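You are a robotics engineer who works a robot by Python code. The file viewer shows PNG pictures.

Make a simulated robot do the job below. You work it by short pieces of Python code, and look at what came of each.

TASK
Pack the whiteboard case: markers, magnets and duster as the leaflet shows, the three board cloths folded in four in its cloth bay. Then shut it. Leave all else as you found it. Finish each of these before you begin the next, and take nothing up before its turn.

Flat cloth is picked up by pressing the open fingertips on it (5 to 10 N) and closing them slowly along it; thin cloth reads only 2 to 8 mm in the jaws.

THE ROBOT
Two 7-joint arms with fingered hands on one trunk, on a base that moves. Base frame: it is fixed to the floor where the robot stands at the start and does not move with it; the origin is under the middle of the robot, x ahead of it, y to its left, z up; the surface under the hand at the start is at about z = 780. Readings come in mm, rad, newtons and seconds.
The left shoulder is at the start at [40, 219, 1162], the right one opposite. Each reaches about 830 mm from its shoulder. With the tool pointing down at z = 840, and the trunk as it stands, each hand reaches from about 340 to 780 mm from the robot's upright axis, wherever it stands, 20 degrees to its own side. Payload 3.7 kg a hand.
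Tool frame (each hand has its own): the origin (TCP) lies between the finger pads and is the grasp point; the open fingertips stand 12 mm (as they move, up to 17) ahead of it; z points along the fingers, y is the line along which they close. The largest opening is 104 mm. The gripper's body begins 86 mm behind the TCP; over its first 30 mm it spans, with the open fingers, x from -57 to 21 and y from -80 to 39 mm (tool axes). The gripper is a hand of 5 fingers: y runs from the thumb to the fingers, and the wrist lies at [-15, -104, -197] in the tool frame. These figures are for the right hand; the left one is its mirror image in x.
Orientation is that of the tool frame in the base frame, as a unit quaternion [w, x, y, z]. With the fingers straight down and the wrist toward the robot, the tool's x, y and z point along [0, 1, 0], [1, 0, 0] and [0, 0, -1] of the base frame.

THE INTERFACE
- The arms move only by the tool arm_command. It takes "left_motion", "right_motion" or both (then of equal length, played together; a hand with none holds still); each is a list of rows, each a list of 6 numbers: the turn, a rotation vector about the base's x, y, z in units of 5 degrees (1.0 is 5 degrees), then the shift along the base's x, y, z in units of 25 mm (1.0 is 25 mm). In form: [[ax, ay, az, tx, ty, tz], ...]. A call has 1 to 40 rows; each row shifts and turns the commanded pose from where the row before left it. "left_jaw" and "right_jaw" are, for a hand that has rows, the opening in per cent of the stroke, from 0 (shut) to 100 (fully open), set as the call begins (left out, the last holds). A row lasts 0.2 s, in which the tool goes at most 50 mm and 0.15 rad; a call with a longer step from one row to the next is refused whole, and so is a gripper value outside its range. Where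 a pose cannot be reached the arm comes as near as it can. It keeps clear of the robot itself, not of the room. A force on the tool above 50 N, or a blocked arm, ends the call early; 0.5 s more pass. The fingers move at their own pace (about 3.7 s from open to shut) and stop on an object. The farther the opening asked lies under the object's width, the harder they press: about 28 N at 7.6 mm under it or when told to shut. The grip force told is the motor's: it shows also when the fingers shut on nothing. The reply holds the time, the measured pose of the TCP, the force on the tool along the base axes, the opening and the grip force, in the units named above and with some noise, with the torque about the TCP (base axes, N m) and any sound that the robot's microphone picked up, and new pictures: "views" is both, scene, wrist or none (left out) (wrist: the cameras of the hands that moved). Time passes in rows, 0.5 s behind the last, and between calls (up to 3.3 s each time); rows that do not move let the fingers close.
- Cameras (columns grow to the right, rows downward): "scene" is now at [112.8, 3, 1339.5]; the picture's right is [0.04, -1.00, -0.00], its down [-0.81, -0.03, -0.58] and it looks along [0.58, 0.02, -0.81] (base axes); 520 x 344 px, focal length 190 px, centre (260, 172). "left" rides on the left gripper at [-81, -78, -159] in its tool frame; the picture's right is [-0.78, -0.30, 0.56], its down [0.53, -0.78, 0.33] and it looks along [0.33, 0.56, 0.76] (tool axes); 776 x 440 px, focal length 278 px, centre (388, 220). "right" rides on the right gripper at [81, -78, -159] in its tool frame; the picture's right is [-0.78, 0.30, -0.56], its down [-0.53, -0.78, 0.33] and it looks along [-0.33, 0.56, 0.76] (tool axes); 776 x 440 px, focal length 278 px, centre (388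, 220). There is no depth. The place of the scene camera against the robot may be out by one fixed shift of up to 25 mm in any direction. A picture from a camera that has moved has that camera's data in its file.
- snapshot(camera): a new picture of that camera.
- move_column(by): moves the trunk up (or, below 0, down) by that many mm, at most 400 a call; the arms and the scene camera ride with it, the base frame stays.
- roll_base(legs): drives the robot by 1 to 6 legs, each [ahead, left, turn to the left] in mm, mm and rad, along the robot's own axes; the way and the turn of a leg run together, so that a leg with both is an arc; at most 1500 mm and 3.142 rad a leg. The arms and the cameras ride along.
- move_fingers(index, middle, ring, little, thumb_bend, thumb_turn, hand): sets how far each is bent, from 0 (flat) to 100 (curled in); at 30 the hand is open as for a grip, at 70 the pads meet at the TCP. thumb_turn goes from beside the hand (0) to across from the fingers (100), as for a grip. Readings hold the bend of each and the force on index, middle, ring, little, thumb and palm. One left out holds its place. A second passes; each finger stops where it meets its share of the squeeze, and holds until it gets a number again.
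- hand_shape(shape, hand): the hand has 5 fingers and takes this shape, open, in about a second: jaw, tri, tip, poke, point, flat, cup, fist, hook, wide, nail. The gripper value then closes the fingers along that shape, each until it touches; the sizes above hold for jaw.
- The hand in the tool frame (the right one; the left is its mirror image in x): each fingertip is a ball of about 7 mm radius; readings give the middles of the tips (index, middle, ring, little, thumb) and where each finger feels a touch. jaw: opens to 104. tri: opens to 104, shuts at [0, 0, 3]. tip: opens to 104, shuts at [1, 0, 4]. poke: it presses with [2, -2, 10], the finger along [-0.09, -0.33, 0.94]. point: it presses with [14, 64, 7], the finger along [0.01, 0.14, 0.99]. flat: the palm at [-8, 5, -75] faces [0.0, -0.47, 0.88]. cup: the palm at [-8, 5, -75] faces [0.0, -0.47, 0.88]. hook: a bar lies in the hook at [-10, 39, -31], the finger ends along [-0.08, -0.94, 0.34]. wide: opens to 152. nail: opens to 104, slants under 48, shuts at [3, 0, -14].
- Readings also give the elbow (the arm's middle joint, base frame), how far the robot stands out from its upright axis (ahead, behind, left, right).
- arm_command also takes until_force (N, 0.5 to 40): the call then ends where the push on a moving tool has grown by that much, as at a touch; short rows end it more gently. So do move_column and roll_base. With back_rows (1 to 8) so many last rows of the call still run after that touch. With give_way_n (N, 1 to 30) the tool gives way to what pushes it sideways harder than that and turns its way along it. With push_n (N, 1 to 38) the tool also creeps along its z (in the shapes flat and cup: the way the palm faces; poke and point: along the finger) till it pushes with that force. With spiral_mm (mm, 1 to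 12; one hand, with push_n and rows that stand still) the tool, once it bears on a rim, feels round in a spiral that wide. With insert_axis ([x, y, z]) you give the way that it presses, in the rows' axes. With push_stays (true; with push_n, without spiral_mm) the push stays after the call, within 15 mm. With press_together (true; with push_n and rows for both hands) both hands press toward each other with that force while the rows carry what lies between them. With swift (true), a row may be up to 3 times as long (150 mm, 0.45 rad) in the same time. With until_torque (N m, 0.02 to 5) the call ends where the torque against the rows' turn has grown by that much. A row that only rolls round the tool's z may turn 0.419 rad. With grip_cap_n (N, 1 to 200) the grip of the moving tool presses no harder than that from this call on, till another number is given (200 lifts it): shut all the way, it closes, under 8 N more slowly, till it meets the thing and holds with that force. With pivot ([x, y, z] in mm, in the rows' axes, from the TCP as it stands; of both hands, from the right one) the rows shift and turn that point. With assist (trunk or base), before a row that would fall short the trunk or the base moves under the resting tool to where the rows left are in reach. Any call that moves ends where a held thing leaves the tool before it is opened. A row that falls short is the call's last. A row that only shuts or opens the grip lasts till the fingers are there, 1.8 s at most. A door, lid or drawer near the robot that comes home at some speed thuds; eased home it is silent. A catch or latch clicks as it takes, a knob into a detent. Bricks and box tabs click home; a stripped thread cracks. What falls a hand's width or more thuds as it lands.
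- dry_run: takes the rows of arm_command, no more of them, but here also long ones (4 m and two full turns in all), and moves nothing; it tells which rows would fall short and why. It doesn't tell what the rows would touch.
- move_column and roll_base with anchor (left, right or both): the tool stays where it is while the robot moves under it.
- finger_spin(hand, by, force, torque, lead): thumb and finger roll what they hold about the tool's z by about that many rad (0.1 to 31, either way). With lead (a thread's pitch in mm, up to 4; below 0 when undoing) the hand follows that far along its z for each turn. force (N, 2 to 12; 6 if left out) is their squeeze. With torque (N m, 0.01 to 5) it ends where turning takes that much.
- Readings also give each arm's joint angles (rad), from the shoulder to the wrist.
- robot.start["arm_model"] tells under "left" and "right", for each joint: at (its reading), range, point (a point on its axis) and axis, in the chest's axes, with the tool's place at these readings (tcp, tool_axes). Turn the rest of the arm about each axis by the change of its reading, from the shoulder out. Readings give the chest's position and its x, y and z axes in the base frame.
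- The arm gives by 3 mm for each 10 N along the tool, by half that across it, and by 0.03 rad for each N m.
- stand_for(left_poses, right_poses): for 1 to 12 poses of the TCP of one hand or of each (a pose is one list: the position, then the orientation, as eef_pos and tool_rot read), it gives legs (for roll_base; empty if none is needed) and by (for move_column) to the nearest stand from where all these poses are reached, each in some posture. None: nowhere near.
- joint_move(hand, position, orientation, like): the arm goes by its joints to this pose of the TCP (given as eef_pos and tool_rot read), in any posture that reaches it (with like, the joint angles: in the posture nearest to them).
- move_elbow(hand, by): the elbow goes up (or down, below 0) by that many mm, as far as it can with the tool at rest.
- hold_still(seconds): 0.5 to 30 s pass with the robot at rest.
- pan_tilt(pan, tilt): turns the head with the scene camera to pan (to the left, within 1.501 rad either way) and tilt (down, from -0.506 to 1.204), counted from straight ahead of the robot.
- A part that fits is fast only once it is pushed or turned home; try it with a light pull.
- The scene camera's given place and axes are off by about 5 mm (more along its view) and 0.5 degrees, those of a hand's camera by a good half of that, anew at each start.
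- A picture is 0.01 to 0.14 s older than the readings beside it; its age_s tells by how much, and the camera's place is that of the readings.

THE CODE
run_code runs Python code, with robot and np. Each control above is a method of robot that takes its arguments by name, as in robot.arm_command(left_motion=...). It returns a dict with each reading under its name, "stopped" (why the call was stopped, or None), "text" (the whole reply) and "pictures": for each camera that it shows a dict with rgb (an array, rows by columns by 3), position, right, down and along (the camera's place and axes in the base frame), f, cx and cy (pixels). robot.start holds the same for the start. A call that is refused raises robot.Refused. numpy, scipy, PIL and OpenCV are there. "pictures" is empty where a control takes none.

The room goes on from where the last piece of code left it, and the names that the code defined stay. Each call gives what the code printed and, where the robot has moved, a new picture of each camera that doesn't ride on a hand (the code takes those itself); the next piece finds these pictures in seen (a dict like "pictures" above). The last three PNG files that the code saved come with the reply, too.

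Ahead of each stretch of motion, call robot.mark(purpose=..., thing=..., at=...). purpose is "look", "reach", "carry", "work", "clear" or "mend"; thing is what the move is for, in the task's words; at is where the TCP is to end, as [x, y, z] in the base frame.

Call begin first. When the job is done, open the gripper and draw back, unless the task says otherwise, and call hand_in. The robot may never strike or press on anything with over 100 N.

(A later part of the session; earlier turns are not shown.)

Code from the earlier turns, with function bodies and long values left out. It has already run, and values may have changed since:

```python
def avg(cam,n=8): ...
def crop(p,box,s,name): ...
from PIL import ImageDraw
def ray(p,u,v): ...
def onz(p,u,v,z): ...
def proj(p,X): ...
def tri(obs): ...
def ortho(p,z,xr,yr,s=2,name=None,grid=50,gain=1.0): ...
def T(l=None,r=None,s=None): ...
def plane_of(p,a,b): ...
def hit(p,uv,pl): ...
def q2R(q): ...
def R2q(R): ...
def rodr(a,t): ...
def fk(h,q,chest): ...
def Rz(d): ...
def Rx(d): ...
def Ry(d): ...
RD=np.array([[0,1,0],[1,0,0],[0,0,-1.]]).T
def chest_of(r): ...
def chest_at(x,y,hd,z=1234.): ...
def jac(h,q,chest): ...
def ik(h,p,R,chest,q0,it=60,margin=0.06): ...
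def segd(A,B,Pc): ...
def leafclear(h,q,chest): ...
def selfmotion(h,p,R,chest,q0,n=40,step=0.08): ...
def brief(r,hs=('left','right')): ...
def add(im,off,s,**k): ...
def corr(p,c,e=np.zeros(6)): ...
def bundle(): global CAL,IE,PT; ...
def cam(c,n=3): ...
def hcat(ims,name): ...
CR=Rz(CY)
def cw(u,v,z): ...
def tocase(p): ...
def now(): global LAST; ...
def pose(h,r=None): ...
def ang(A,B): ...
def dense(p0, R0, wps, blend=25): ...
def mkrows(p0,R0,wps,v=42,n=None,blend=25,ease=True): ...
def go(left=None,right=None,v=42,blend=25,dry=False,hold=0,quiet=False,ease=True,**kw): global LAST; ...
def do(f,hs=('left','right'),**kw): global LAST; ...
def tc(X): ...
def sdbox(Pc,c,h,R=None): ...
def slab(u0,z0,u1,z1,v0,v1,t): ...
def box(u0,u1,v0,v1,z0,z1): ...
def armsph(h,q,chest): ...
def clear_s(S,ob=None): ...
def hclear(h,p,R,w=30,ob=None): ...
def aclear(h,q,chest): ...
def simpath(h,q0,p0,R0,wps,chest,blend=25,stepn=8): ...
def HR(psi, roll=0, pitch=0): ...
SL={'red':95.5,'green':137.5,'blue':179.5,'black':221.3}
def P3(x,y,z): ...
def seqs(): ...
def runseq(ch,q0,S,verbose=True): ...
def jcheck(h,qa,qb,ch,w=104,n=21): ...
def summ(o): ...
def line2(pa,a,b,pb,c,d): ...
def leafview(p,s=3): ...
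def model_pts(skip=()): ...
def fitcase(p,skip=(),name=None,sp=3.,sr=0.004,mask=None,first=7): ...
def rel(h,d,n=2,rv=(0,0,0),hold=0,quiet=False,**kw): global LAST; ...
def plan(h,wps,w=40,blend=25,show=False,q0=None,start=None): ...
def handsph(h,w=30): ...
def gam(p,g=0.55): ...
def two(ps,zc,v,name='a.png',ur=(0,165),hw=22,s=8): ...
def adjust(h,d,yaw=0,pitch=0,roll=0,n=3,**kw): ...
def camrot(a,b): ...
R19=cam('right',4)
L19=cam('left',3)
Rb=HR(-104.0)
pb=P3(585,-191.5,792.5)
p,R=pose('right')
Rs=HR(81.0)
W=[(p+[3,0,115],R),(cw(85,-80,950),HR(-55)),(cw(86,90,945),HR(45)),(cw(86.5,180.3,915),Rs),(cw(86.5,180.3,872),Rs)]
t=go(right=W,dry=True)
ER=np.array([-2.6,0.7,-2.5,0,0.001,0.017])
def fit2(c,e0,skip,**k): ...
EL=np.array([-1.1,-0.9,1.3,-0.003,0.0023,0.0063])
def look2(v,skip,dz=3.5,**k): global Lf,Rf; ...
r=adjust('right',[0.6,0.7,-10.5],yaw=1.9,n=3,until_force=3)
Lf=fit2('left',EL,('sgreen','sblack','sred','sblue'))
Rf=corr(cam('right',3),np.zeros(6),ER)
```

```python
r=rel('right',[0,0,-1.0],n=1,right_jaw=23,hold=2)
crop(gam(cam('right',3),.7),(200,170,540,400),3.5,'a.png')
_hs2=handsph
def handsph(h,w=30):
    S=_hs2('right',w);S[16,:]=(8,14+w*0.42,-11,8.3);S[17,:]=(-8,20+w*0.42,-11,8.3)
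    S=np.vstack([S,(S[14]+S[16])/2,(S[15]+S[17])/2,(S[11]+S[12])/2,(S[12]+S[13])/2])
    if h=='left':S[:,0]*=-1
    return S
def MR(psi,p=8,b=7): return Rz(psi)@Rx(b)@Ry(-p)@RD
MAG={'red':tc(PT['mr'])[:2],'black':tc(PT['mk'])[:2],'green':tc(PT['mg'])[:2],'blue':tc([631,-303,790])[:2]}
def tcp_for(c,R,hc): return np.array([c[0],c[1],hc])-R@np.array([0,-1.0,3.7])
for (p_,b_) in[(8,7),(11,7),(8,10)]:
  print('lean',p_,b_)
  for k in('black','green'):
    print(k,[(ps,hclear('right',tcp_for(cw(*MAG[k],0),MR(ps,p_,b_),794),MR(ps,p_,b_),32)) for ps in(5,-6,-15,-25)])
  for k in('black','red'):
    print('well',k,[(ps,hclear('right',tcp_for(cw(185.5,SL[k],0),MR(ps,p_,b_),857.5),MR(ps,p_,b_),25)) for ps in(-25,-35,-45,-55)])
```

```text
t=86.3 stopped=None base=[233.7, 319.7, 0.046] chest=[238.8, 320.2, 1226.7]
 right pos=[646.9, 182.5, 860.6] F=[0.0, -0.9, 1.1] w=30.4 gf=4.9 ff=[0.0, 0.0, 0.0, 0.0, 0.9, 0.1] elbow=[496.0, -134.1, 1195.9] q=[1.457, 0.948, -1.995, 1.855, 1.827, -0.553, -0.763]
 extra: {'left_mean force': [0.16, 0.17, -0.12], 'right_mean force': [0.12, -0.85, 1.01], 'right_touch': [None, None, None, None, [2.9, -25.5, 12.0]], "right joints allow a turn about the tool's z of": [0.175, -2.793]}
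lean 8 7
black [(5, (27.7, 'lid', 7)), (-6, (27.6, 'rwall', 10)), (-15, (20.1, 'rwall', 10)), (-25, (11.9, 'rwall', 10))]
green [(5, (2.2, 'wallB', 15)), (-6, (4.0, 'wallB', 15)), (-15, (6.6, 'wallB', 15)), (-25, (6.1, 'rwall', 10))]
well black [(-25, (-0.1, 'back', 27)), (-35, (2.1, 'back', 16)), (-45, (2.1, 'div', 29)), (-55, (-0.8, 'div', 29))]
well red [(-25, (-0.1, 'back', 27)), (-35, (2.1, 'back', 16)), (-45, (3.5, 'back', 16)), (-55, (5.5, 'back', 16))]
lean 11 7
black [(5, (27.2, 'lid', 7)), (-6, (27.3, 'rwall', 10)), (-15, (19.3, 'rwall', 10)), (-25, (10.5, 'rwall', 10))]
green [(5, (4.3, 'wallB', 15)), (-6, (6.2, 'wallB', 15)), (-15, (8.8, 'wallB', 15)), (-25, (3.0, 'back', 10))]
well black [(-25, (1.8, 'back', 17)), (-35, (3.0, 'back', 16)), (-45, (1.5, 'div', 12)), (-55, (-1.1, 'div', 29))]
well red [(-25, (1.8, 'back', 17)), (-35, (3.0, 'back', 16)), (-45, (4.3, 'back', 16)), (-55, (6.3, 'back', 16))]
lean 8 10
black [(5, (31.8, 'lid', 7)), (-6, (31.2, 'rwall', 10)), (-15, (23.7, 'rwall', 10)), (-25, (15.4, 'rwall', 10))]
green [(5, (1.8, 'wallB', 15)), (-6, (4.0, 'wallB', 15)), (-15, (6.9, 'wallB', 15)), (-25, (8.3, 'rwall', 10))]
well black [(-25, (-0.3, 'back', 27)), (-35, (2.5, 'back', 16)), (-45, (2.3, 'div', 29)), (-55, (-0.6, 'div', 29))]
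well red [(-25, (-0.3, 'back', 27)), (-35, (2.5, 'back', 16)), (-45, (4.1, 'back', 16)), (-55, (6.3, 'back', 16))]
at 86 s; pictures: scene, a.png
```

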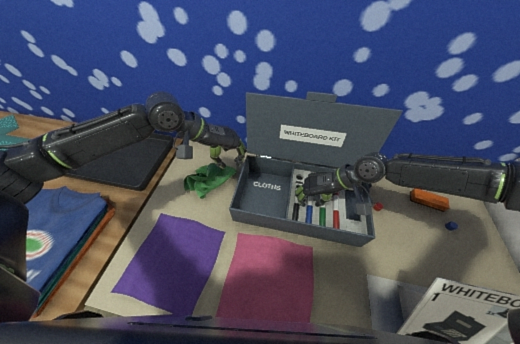

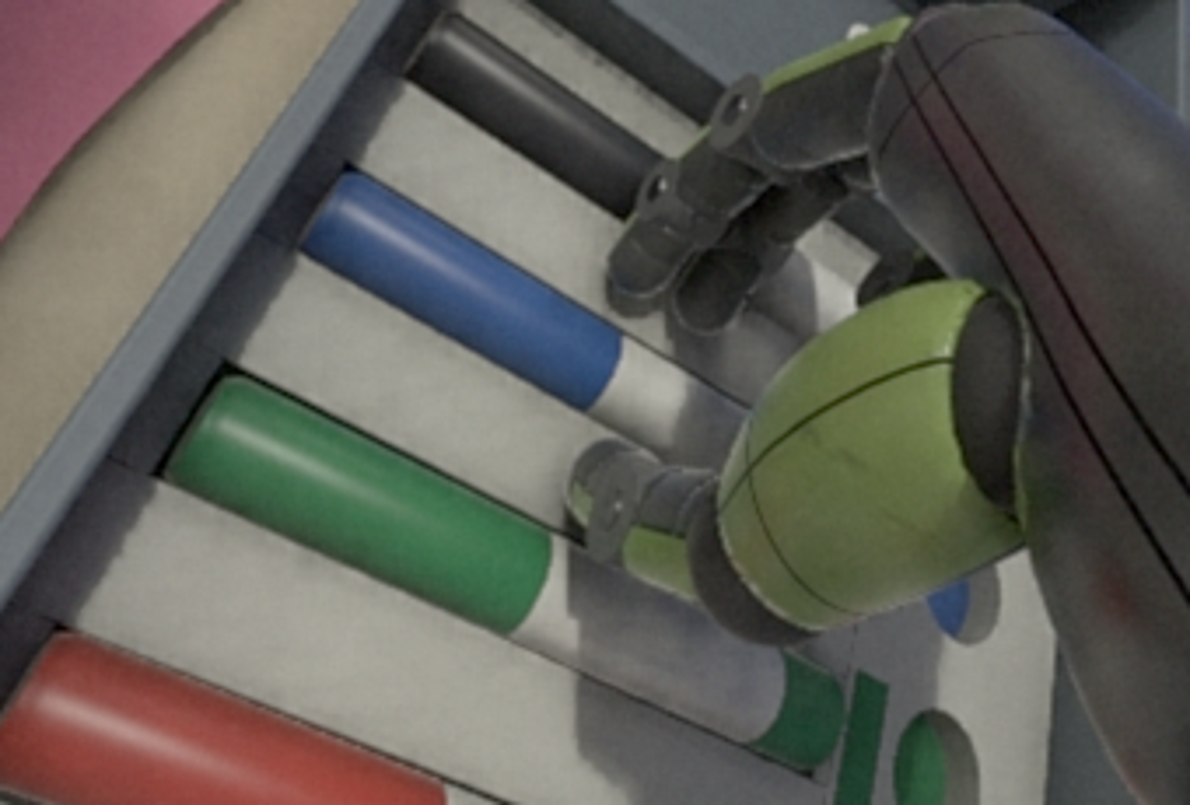

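```python
p,R=pose('right');Rm=MR(-10,9,8);pm=tcp_for(cw(*MAG['black'],0),Rm,795.5)
W=[(p+[0,0,65],R),(cw(130,-20,935),MR(10,9,8)),(pm+Rm@[0,0,-115]+[-10,-8,0],Rm),(pm+Rm@[0,0,-50],Rm)]
q=plan('right',W,w=34,show=8)
plan('right',[(pm,Rm)],q0=q,start=W[-1],w=34)
t=go(right=W,dry=True)
```

```text
right fail 0 arm (69.1, 'leaf', 13) hand (21.5, 'div', 27) @0/69 lim 0.41 j4 jump 0.06 min|q6| 0.43 q [1.39, 1.26, -2.04, 1.71, 0.29, -0.48, 1.7] elbow [ 411. -188. 1198.]
    [647. 183. 861.] [1.45, 0.94, -1.99, 1.84, 1.84, -0.56, -0.77] (94.4, 'lid', 19) (21.5, 'div', 27)
    [648. 175. 925.] [1.6, 1.03, -1.96, 1.95, 1.85, -0.66, -0.66] (108.3, 'lid', 19) (67.4, 'div', 18)
    [651. 137. 928.] [1.62, 1.18, -2.01, 2.01, 1.75, -0.56, -0.47] (110.1, 'leaf', 7) (88.5, 'front', 13)
    [655.  98. 929.] [1.63, 1.32, -2.04, 2.05, 1.6, -0.49, -0.25] (105.3, 'leaf', 7) (79.4, 'rwall', 13)
    [658.  60. 931.] [1.63, 1.44, -2.05, 2.08, 1.41, -0.45, 0.03] (91.1, 'leaf', 12) (54.2, 'rwall', 13)
    [662.  22. 933.] [1.62, 1.55, -2.05, 2.1, 1.18, -0.43, 0.36] (78.1, 'leaf', 13) (41.8, 'rwall', 13)
    [666. -17. 934.] [1.63, 1.62, -2.05, 2.1, 0.94, -0.44, 0.72] (69.5, 'leaf', 13) (46.7, 'rwall', 13)
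    [708. -55. 921.] [1.62, 1.52, -2.08, 1.98, 0.67, -0.49, 1.16] (76.6, 'leaf', 13) (44.8, 'lid', 18)
    [747. -70. 881.] [1.5, 1.35, -2.07, 1.8, 0.43, -0.51, 1.54] (80.1, 'leaf', 12) (43.2, 'lid', 18)
right fail 0 arm (56.6, 'leaf', 7) hand (25.3, 'rwall', 10) @5/7 lim 0.53 j3 jump 0.04 min|q6| 0.45 q [1.21, 1.15, -1.97, 1.57, 0.11, -0.45, 1.88] elbow [ 434. -172. 1169.]
18 rows: every row is in reach
right fingertips at the last pose, as now bent (base frame): [[781.0, -57.0, 850.0], [779.0, -74.0, 847.0], [737.0, -91.0, 900.0], [733.0, -103.0, 906.0], [737.0, -57.0, 842.0]]
at 86 s; pictures: scene
```

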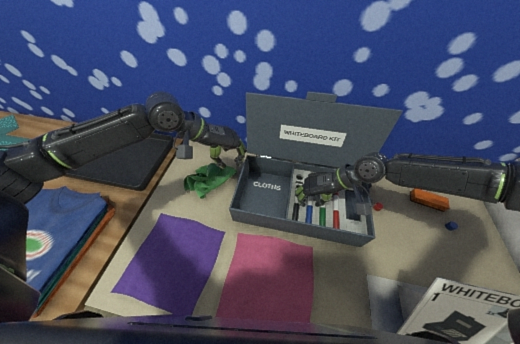

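```python
robot.mark(purpose='reach',thing='black magnet',at=pm.tolist())
r=go(right=W,right_jaw=33)
R20=cam('right',5);crop(gam(R20,0.65),(0,0,776,440),2,'a.png')
hcat([ortho(tocase(gam(R20)),z,(200,320),(-80,0),8,grid=10) for z in(801,781)],'c.png')
print(tc(R20['position']),tc(pose('right')[0]))
L20=cam('left',3);crop(gam(L20,0.7),(400,0,620,200),5,'b.png')
```

```text
t=90.4 stopped=None base=[233.7, 319.7, 0.046] chest=[238.4, 319.3, 1227.2]
 right pos=[758.2, -61.6, 847.6] F=[-0.5, -0.4, 0.2] w=32.2 gf=0.0 ff=[0.0, 0.1, 0.1, 0.0, 0.0, 0.0] elbow=[408.1, -189.1, 1196.9] q=[1.368, 1.271, -2.021, 1.724, 0.271, -0.492, 1.702]
 extra: {"right joints allow a turn about the tool's z of": [2.618, -6.283]}
[126.2  21.5 999.9] [226.1 -48.3 847.6]
at 90 s; pictures: scene, a.png, c.png, b.png
```

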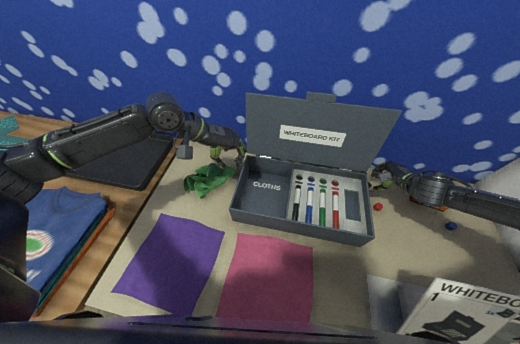

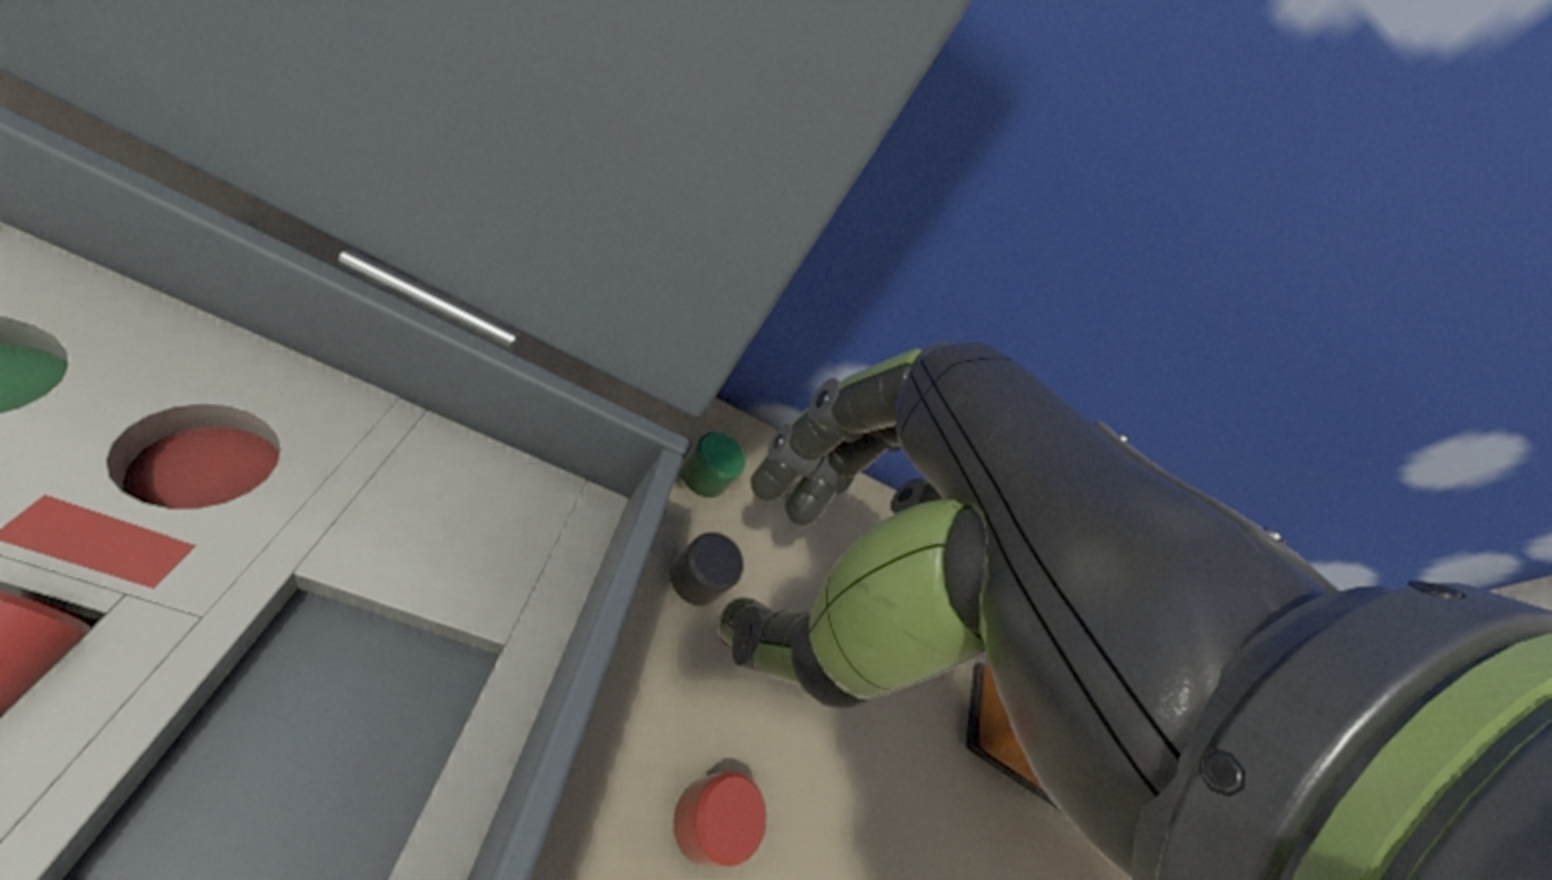

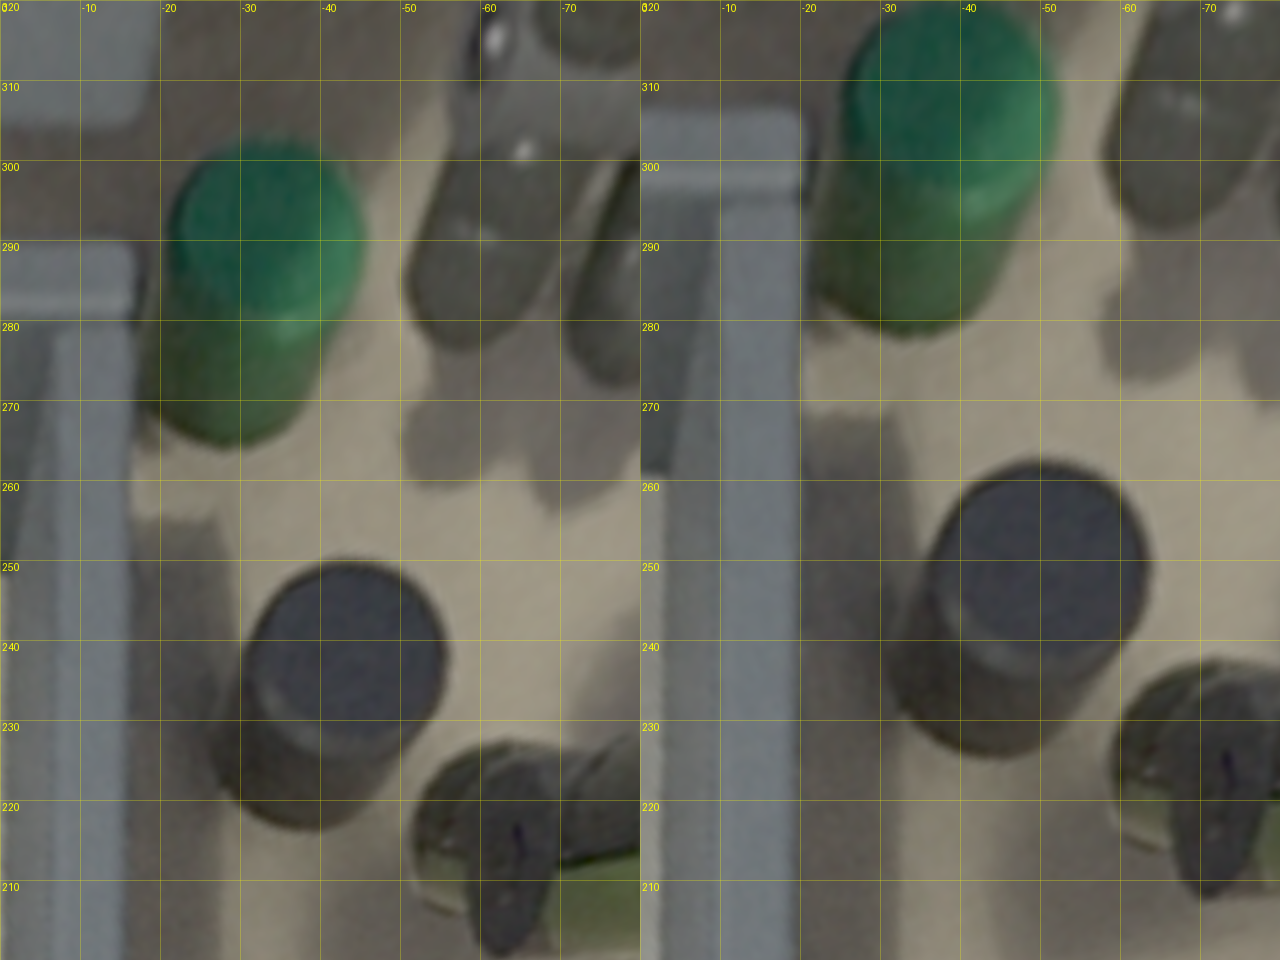

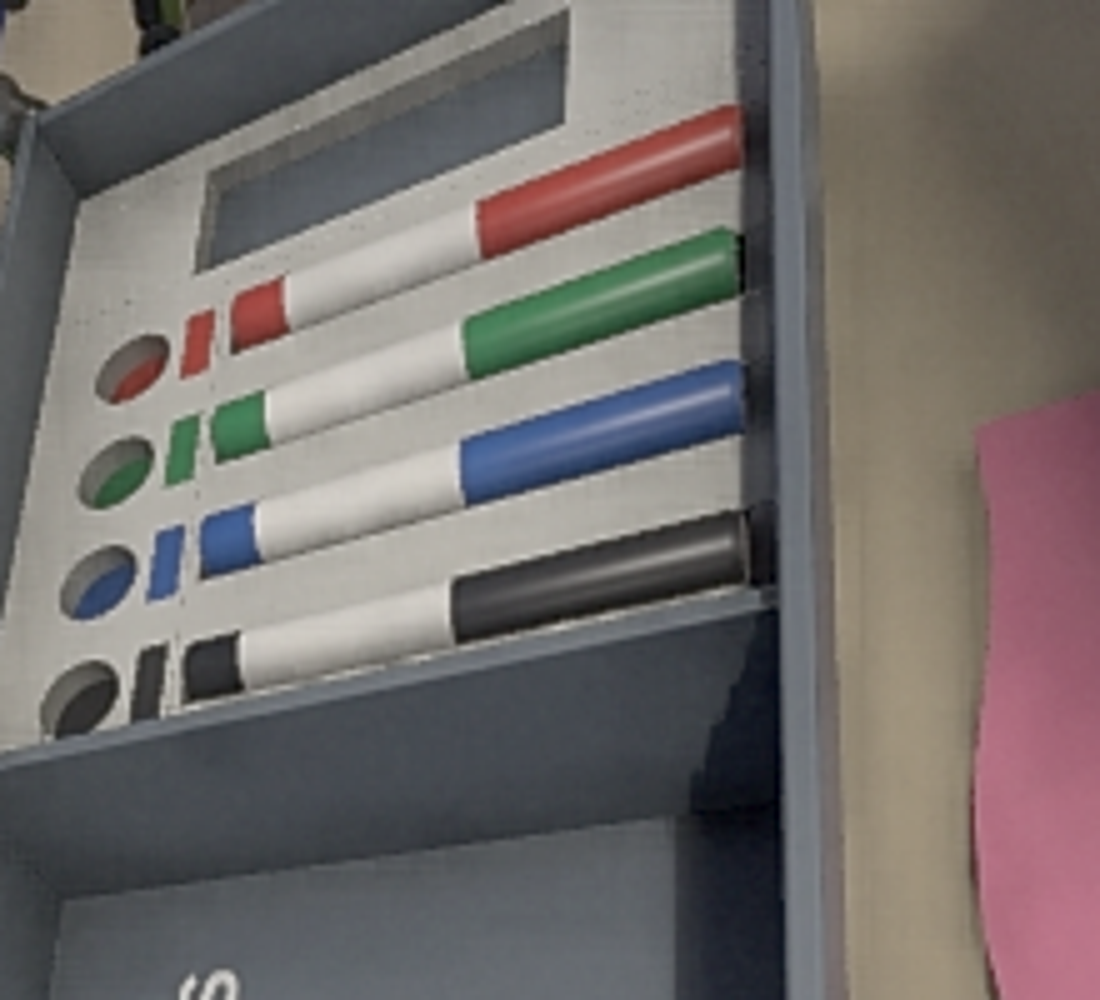

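```python
pm=tcp_for(cw(237.6,-43.3,0),Rm,794.8)
r=go(right=[(pm+Rm@[0,0,-8],Rm)],v=25,quiet=True)
r=go(right=[(pm,Rm)],v=5,until_force=3,ease=False)
r=rel('right',[0,0,0],n=1,right_jaw=0,grip_cap_n=8);print(r['right_fingertips'])
R21=cam('right',5);crop(gam(R21,.6),(300,180,500,340),6,'a.png');G21=pose('right')
ortho(tocase(gam(R21)),801,(200,280),(-80,0),10,'c.png',grid=5)
```

```text
t=92.6 stopped=None base=[233.7, 319.7, 0.046] chest=[238.5, 319.3, 1227.2]
 right pos=[770.4, -58.9, 798.7] F=[0.0, -0.5, 0.2] w=32.2 gf=0.0 ff=[0.0, 0.0, 0.0, 0.0, 0.0, 0.0] elbow=[431.0, -172.9, 1167.9] q=[1.194, 1.159, -1.936, 1.564, 0.124, -0.443, 1.854]
 extra: {"right joints allow a turn about the tool's z of": [2.793, -1.92]}
t=93.9 stopped=None base=[233.7, 319.7, 0.046] chest=[238.4, 319.3, 1227.2]
 right pos=[770.2, -58.8, 798.2] F=[-0.3, -0.5, 0.4] w=17.1 gf=5.6 ff=[2.3, 3.9, 0.0, 0.0, 6.3, 0.0] elbow=[431.0, -172.9, 1167.9] q=[1.192, 1.159, -1.936, 1.564, 0.122, -0.443, 1.855]
 extra: {'left_mean force': [0.09, 0.17, -0.1], 'right_mean force': [-0.35, -0.34, 0.24], 'right_touch': [[6.4, 11.9, 3.3], [-6.6, 11.8, 3.9], None, None, [0.0, -11.4, 4.0]], "right joints allow a turn about the tool's z of": [2.793, -1.92]}
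[[9.1, 16.2, 4.1], [-8.5, 16.7, 4.1], [-25.5, -6.8, -59.1], [-35.9, -8.6, -65.1], [-0.6, -18.5, 2.6]]
at 94 s; pictures: scene, a.png, c.png
```

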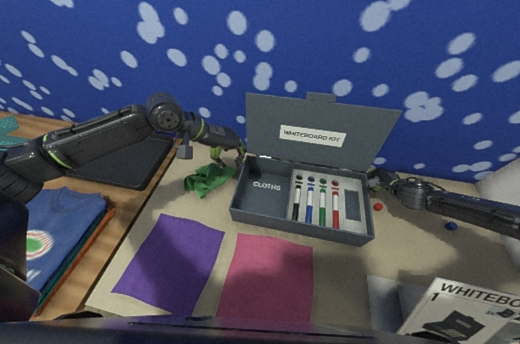

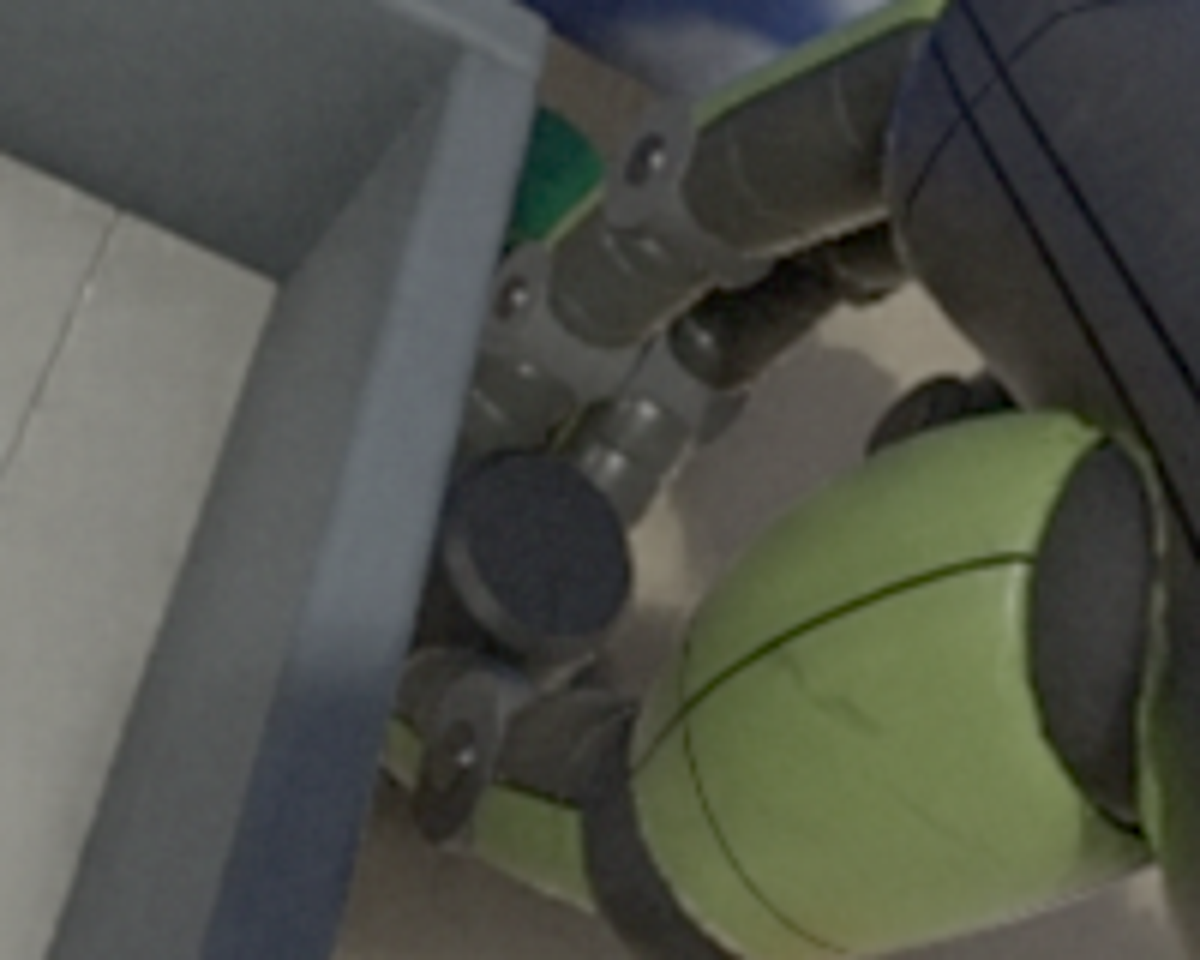

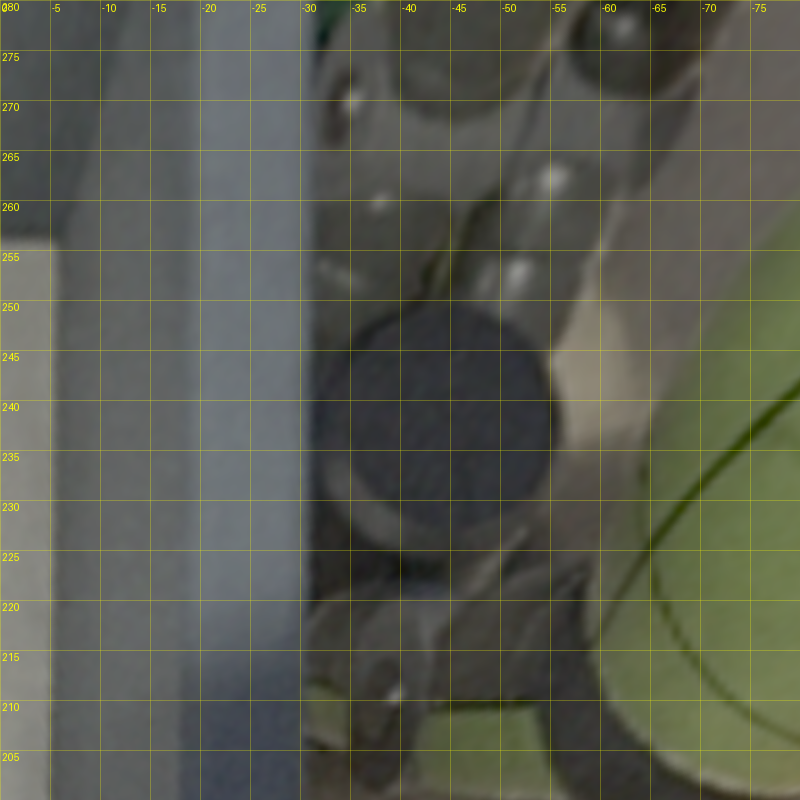

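```python
def inhand(G,c): return G[1].T@(np.array(c)-G[0])
mb=inhand(G21,cw(237.3,-43.7,781));print(mb)
def wellpose(k,psi,G,psi0,mb,zb,off=(3,-1)):
    R=Rz(psi-psi0)@G[1];return cw(185.5+off[0],SL[k]+off[1],zb)-R@mb,R
pw,Rw=wellpose('black',-42,G21,-10,mb,848.5+10)
p,R=pose('right')
W=[(p+R@[0,0,-110],R),(cw(160,-30,925),Rz(-8)@R),(pw+CR@[-22,-25,50],Rw),(pw+CR@[-6,-2,22],Rw),(pw,Rw)]
q=plan('right',W,w=18,show=6,blend=18)
t=go(right=W,dry=True,blend=18)
A=handsph('right',18);A[:,:3]=A[:,:3]@Rw.T+pw;pl_,Rl_=pose('left');B=handsph('left',27);B[:,:3]=B[:,:3]@Rl_.T+pl_
print('hand-hand',(np.linalg.norm(A[:,None,:3]-B[None,:,:3],axis=2)-A[:,None,3]-B[None,:,3]).min())
```

```text
[-1.9 -3.1 16.8]
right fail 0 arm (53.8, 'leaf', 7) hand (5.1, 'back', 18) @47/48 lim 0.25 j6 jump 0.05 min|q6| 0.44 q [1.33, 0.44, -1.87, 1.77, 0.57, -1.67, 2.34] elbow [ 577.   -2. 1153.]
    [770. -59. 798.] [1.19, 1.15, -1.94, 1.55, 0.13, -0.44, 1.85] (53.8, 'leaf', 7) (27.2, 'rwall', 10)
    [760. -65. 857.] [1.4, 1.28, -2.03, 1.72, 0.35, -0.49, 1.64] (77.1, 'leaf', 11) (39.3, 'lid', 7)
    [742. -65. 908.] [1.56, 1.4, -2.05, 1.88, 0.52, -0.59, 1.46] (86.9, 'leaf', 12) (39.1, 'lid', 18)
    [698. -32. 924.] [1.55, 1.45, -2.03, 2.14, 0.39, -0.88, 1.67] (76.2, 'leaf', 13) (38.8, 'rwall', 13)
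    [703.  26. 925.] [1.51, 1.24, -2.0, 2.2, 0.38, -1.18, 1.92] (88.9, 'leaf', 17) (40.1, 'rwall', 19)
    [712.  85. 925.] [1.48, 0.98, -1.95, 2.18, 0.45, -1.45, 2.11] (106.1, 'leaf', 13) (44.6, 'lid', 15)
    [721. 145. 926.] [1.44, 0.72, -1.88, 2.09, 0.56, -1.66, 2.26] (107.5, 'leaf', 4) (45.6, 'lid', 18)
    [735. 196. 913.] [1.39, 0.51, -1.84, 1.92, 0.61, -1.74, 2.34] (101.3, 'leaf', 3) (35.0, 'lid', 18)
13 rows: every row is in reach
right fingertips at the last pose, as now bent (base frame): [[770.0, 204.0, 876.0], [759.0, 191.0, 874.0], [718.0, 195.0, 929.0], [709.0, 188.0, 934.0], [739.0, 221.0, 870.0]]
hand-hand 40.94791713624906
at 94 s; pictures: scene
```

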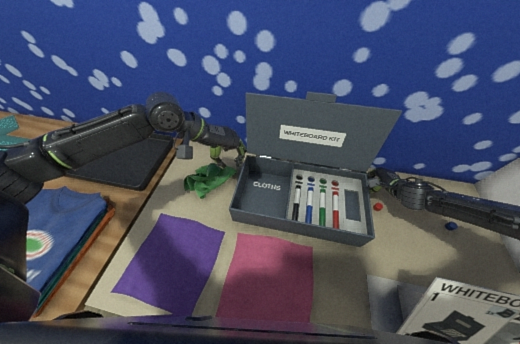

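```python
pw,Rw=wellpose('black',-42,G21,-10,mb,848.5+10,off=(1.5,-1))
W=[(p+R@[0,0,-110],R),(cw(160,-30,925),Rz(-8)@R),(pw+CR@[-22,-25,50],Rw),(pw+CR@[-6,-2,22],Rw),(pw,Rw)]
robot.mark(purpose='carry',thing='black magnet',at=(pw-[0,0,12]).tolist())
r=go(right=W,blend=18,v=34);print(r['right_fingertips'])
R22=cam('right',6);L22=cam('left',3)
crop(gam(R22,.6),(200,150,560,400),4,'a.png');crop(gam(L22,.7),(340,0,620,200),4,'b.png')
ALL=('sred','sgreen','sblue','sblack')
R22f=fitcase(R22,skip=ALL,name='c.png')
```

```text
t=98.1 stopped=None base=[233.7, 319.7, 0.046] chest=[239.2, 320.9, 1227.4]
 right pos=[750.6, 208.2, 876.3] F=[-0.4, -0.6, -0.4] w=16.8 gf=8.2 ff=[2.8, 6.0, 0.1, 0.0, 8.3, 0.0] elbow=[577.9, -1.9, 1156.9] q=[1.349, 0.445, -1.883, 1.787, 0.583, -1.674, 2.354]
 extra: {'right_touch': [[5.9, 12.7, 2.9], [-7.4, 11.8, 5.0], None, None, [-0.2, -11.7, 3.7]], "right joints allow a turn about the tool's z of": [1.047, -6.283]}
[[9.1, 16.2, 4.1], [-8.4, 16.8, 4.1], [-25.2, -3.3, -65.3], [-37.0, -6.0, -71.2], [-0.8, -17.8, 4.3]]
fit n=4 med=0.54 px dpos=[-7.6  0.2 -0.1] drot=[0.0, 0.01, -0.01]
at 98 s; pictures: scene, a.png, b.png, c.png
```

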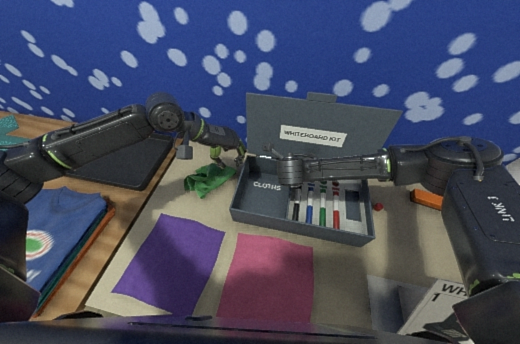

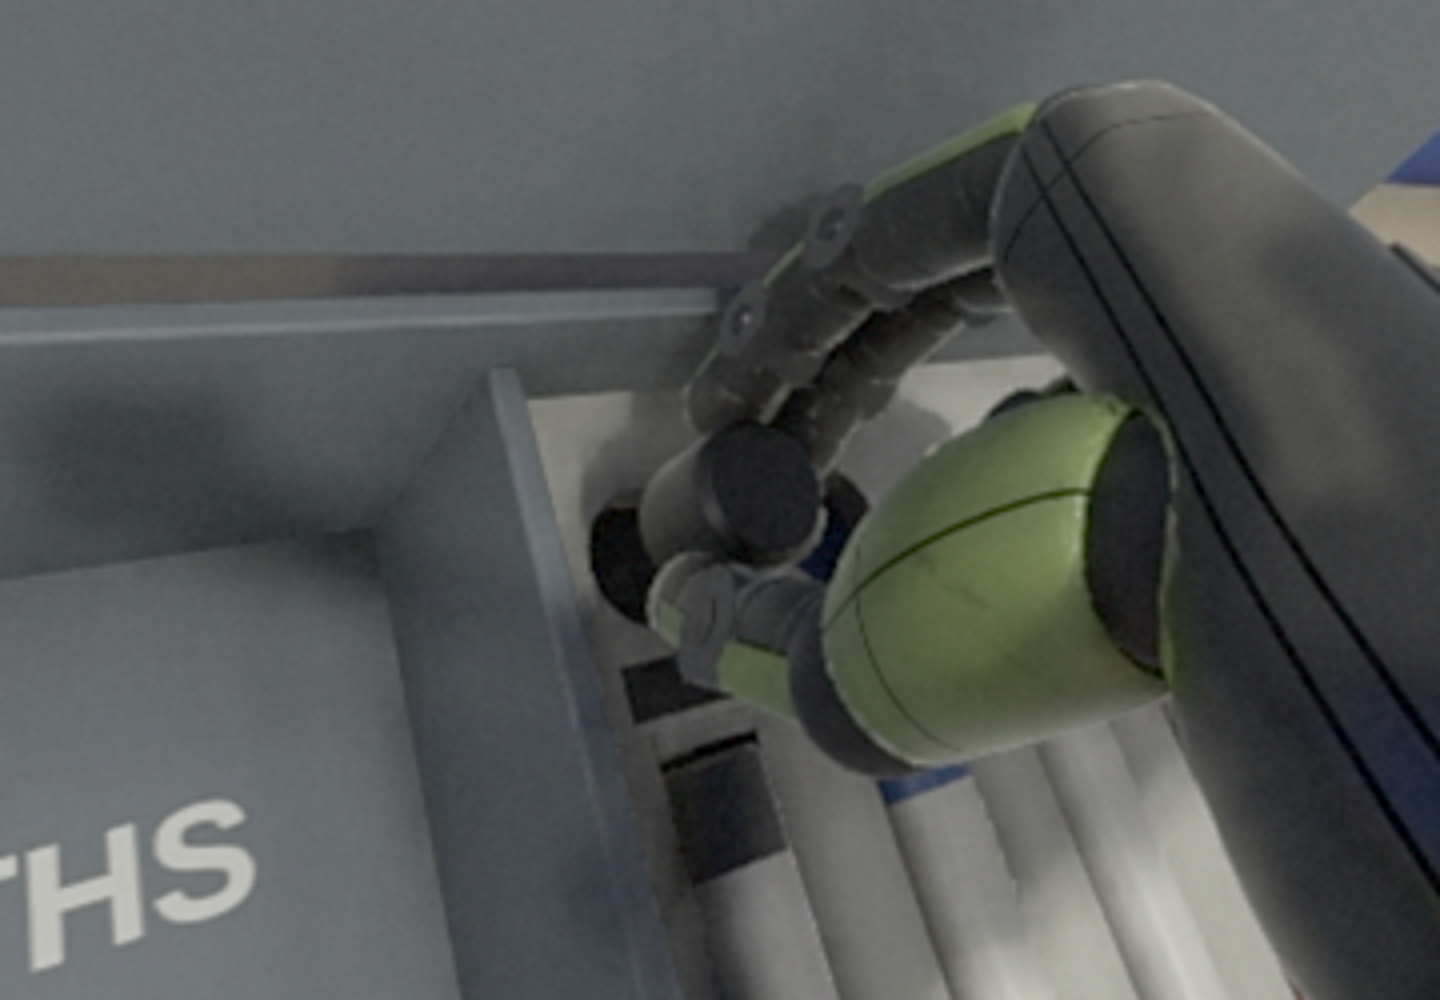

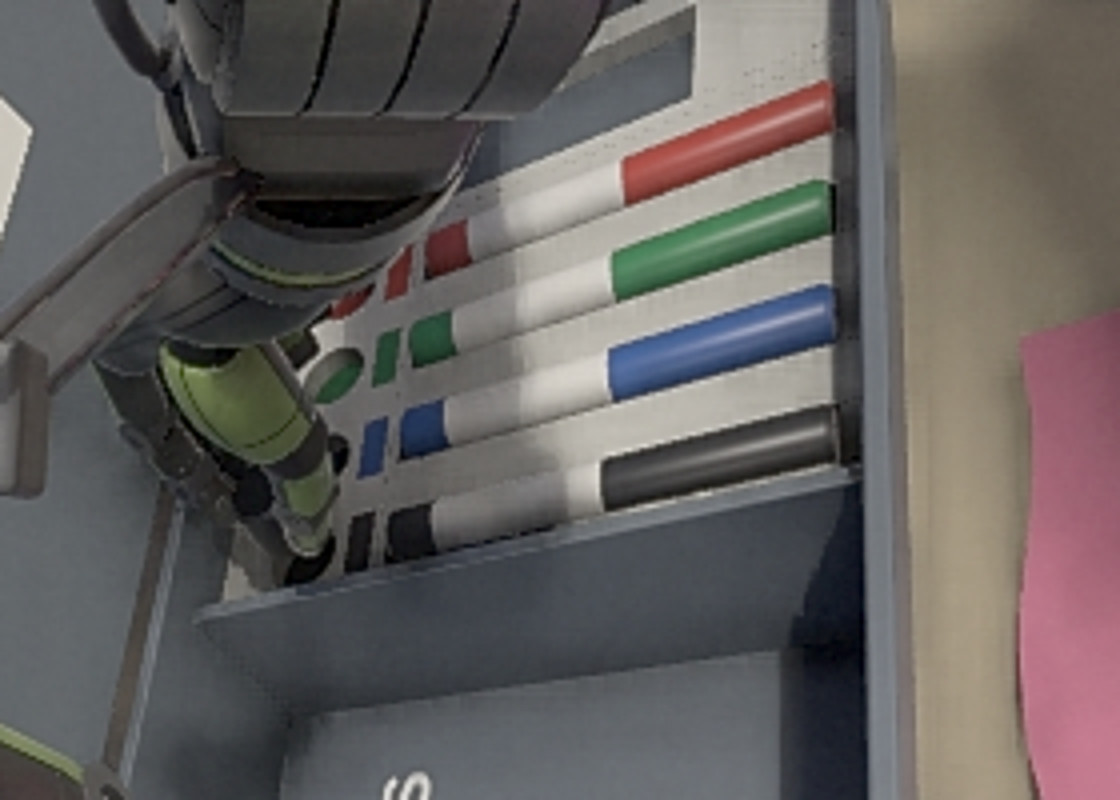

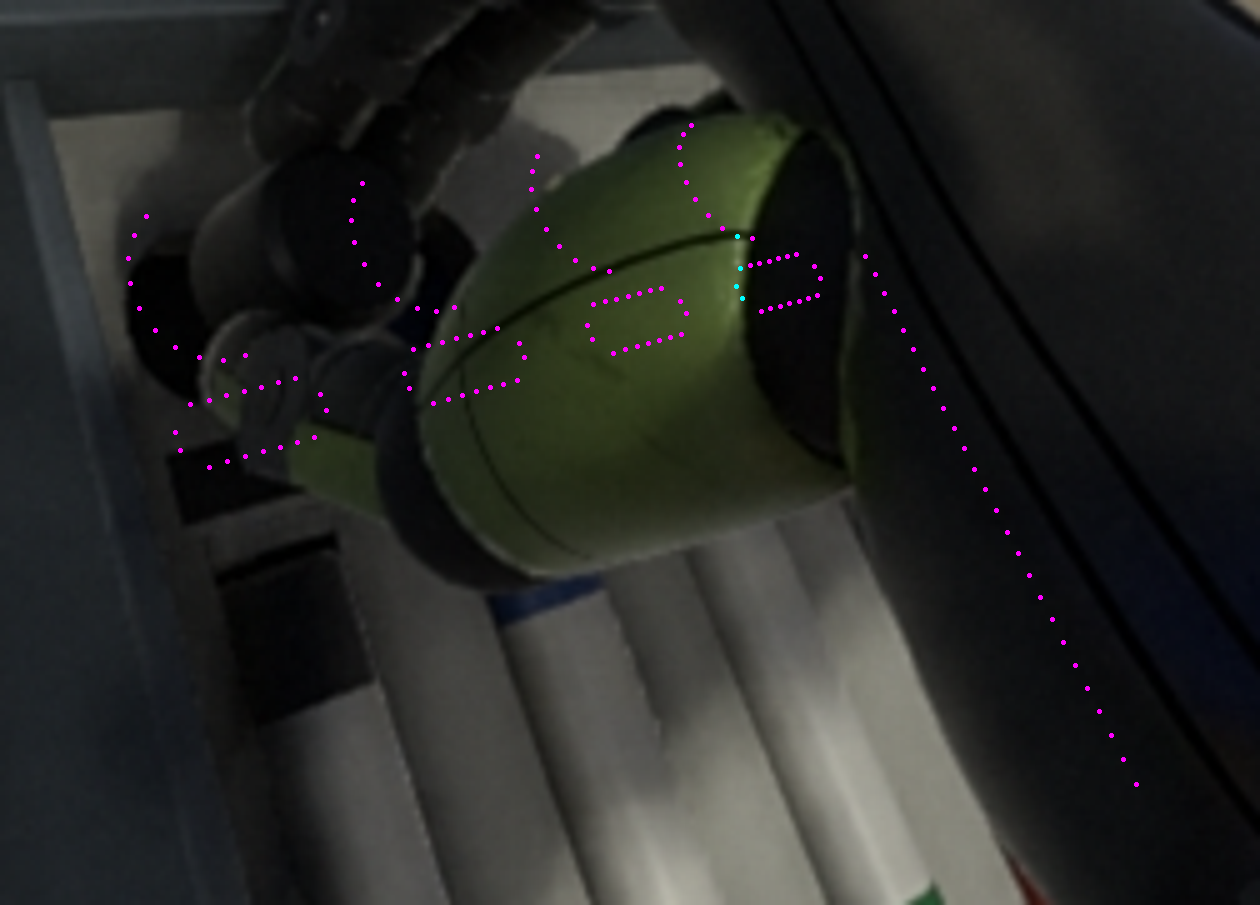

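```python
def circ(I,c,r,ur,vr,s,col):
    D=ImageDraw.Draw(I);x=(vr[1]-c[1])*s;y=(ur[1]-c[0])*s;D.ellipse([x-r*s,y-r*s,x+r*s,y+r*s],outline=col)
def wellview(pic,k,mb,zi=848.5,off=(0,0),name='a.png',g=0.45):
    p,R=pose('right');b=tc(p+R@mb);print('magnet bottom told',b,'cam',tc(pic['position']))
    ur=(140,225);vr=(SL[k]-25,SL[k]+25);s=10;P_=tocase(gam(pic,g));ims=[]
    I=ortho(P_,zi,ur,vr,s,grid=5);c=(185.5+off[0],SL[k]+off[1]);circ(I,c,13.2,ur,vr,s,(0,255,255))
    ImageDraw.Draw(I).rectangle([(vr[1]-c[1]-12.7)*s,(ur[1]-167.3-off[0])*s,(vr[1]-c[1]+12.7)*s,(ur[1]-158.3-off[0])*s],outline=(0,255,255));ims.append(I)
    for dz in(1,19):
        I=ortho(P_,b[2]+dz,ur,vr,s,grid=5);circ(I,b,12.2,ur,vr,s,(255,0,255));ims.append(I)
    hcat(ims,name);return b
b=wellview(R22,'black',mb)
```

```text
magnet bottom told [187.8 219.4 859.1] cam [ 141.6  331.5 1028.8]
at 98 s; pictures: a.png
```

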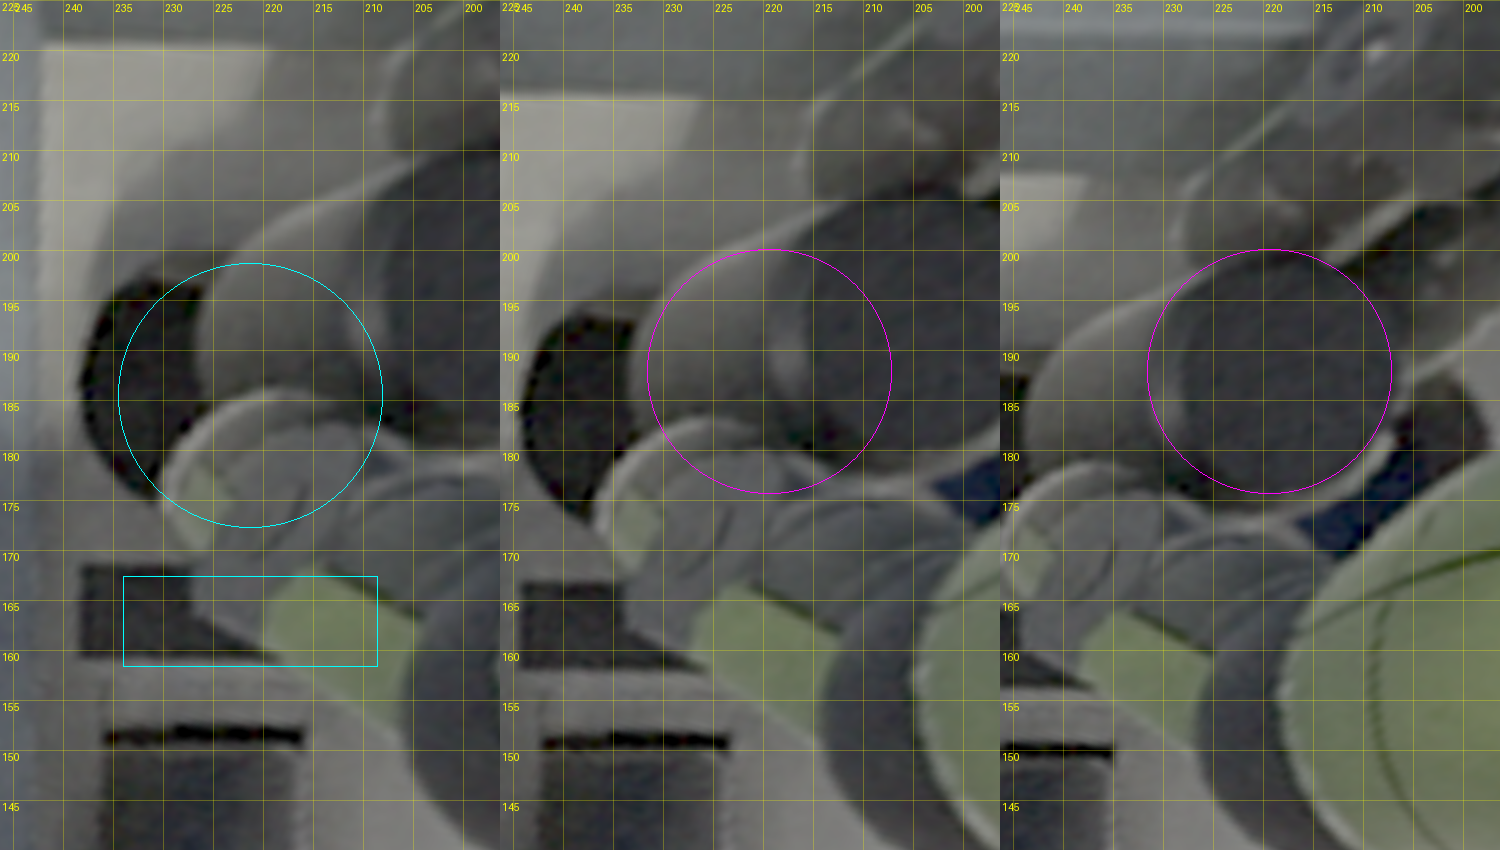

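```python
ortho(tocase(gam(R22,.5)),848.5,(50,225),(80,250),7,'a.png',grid=10)
```

```text
at 98 s; pictures: a.png
```

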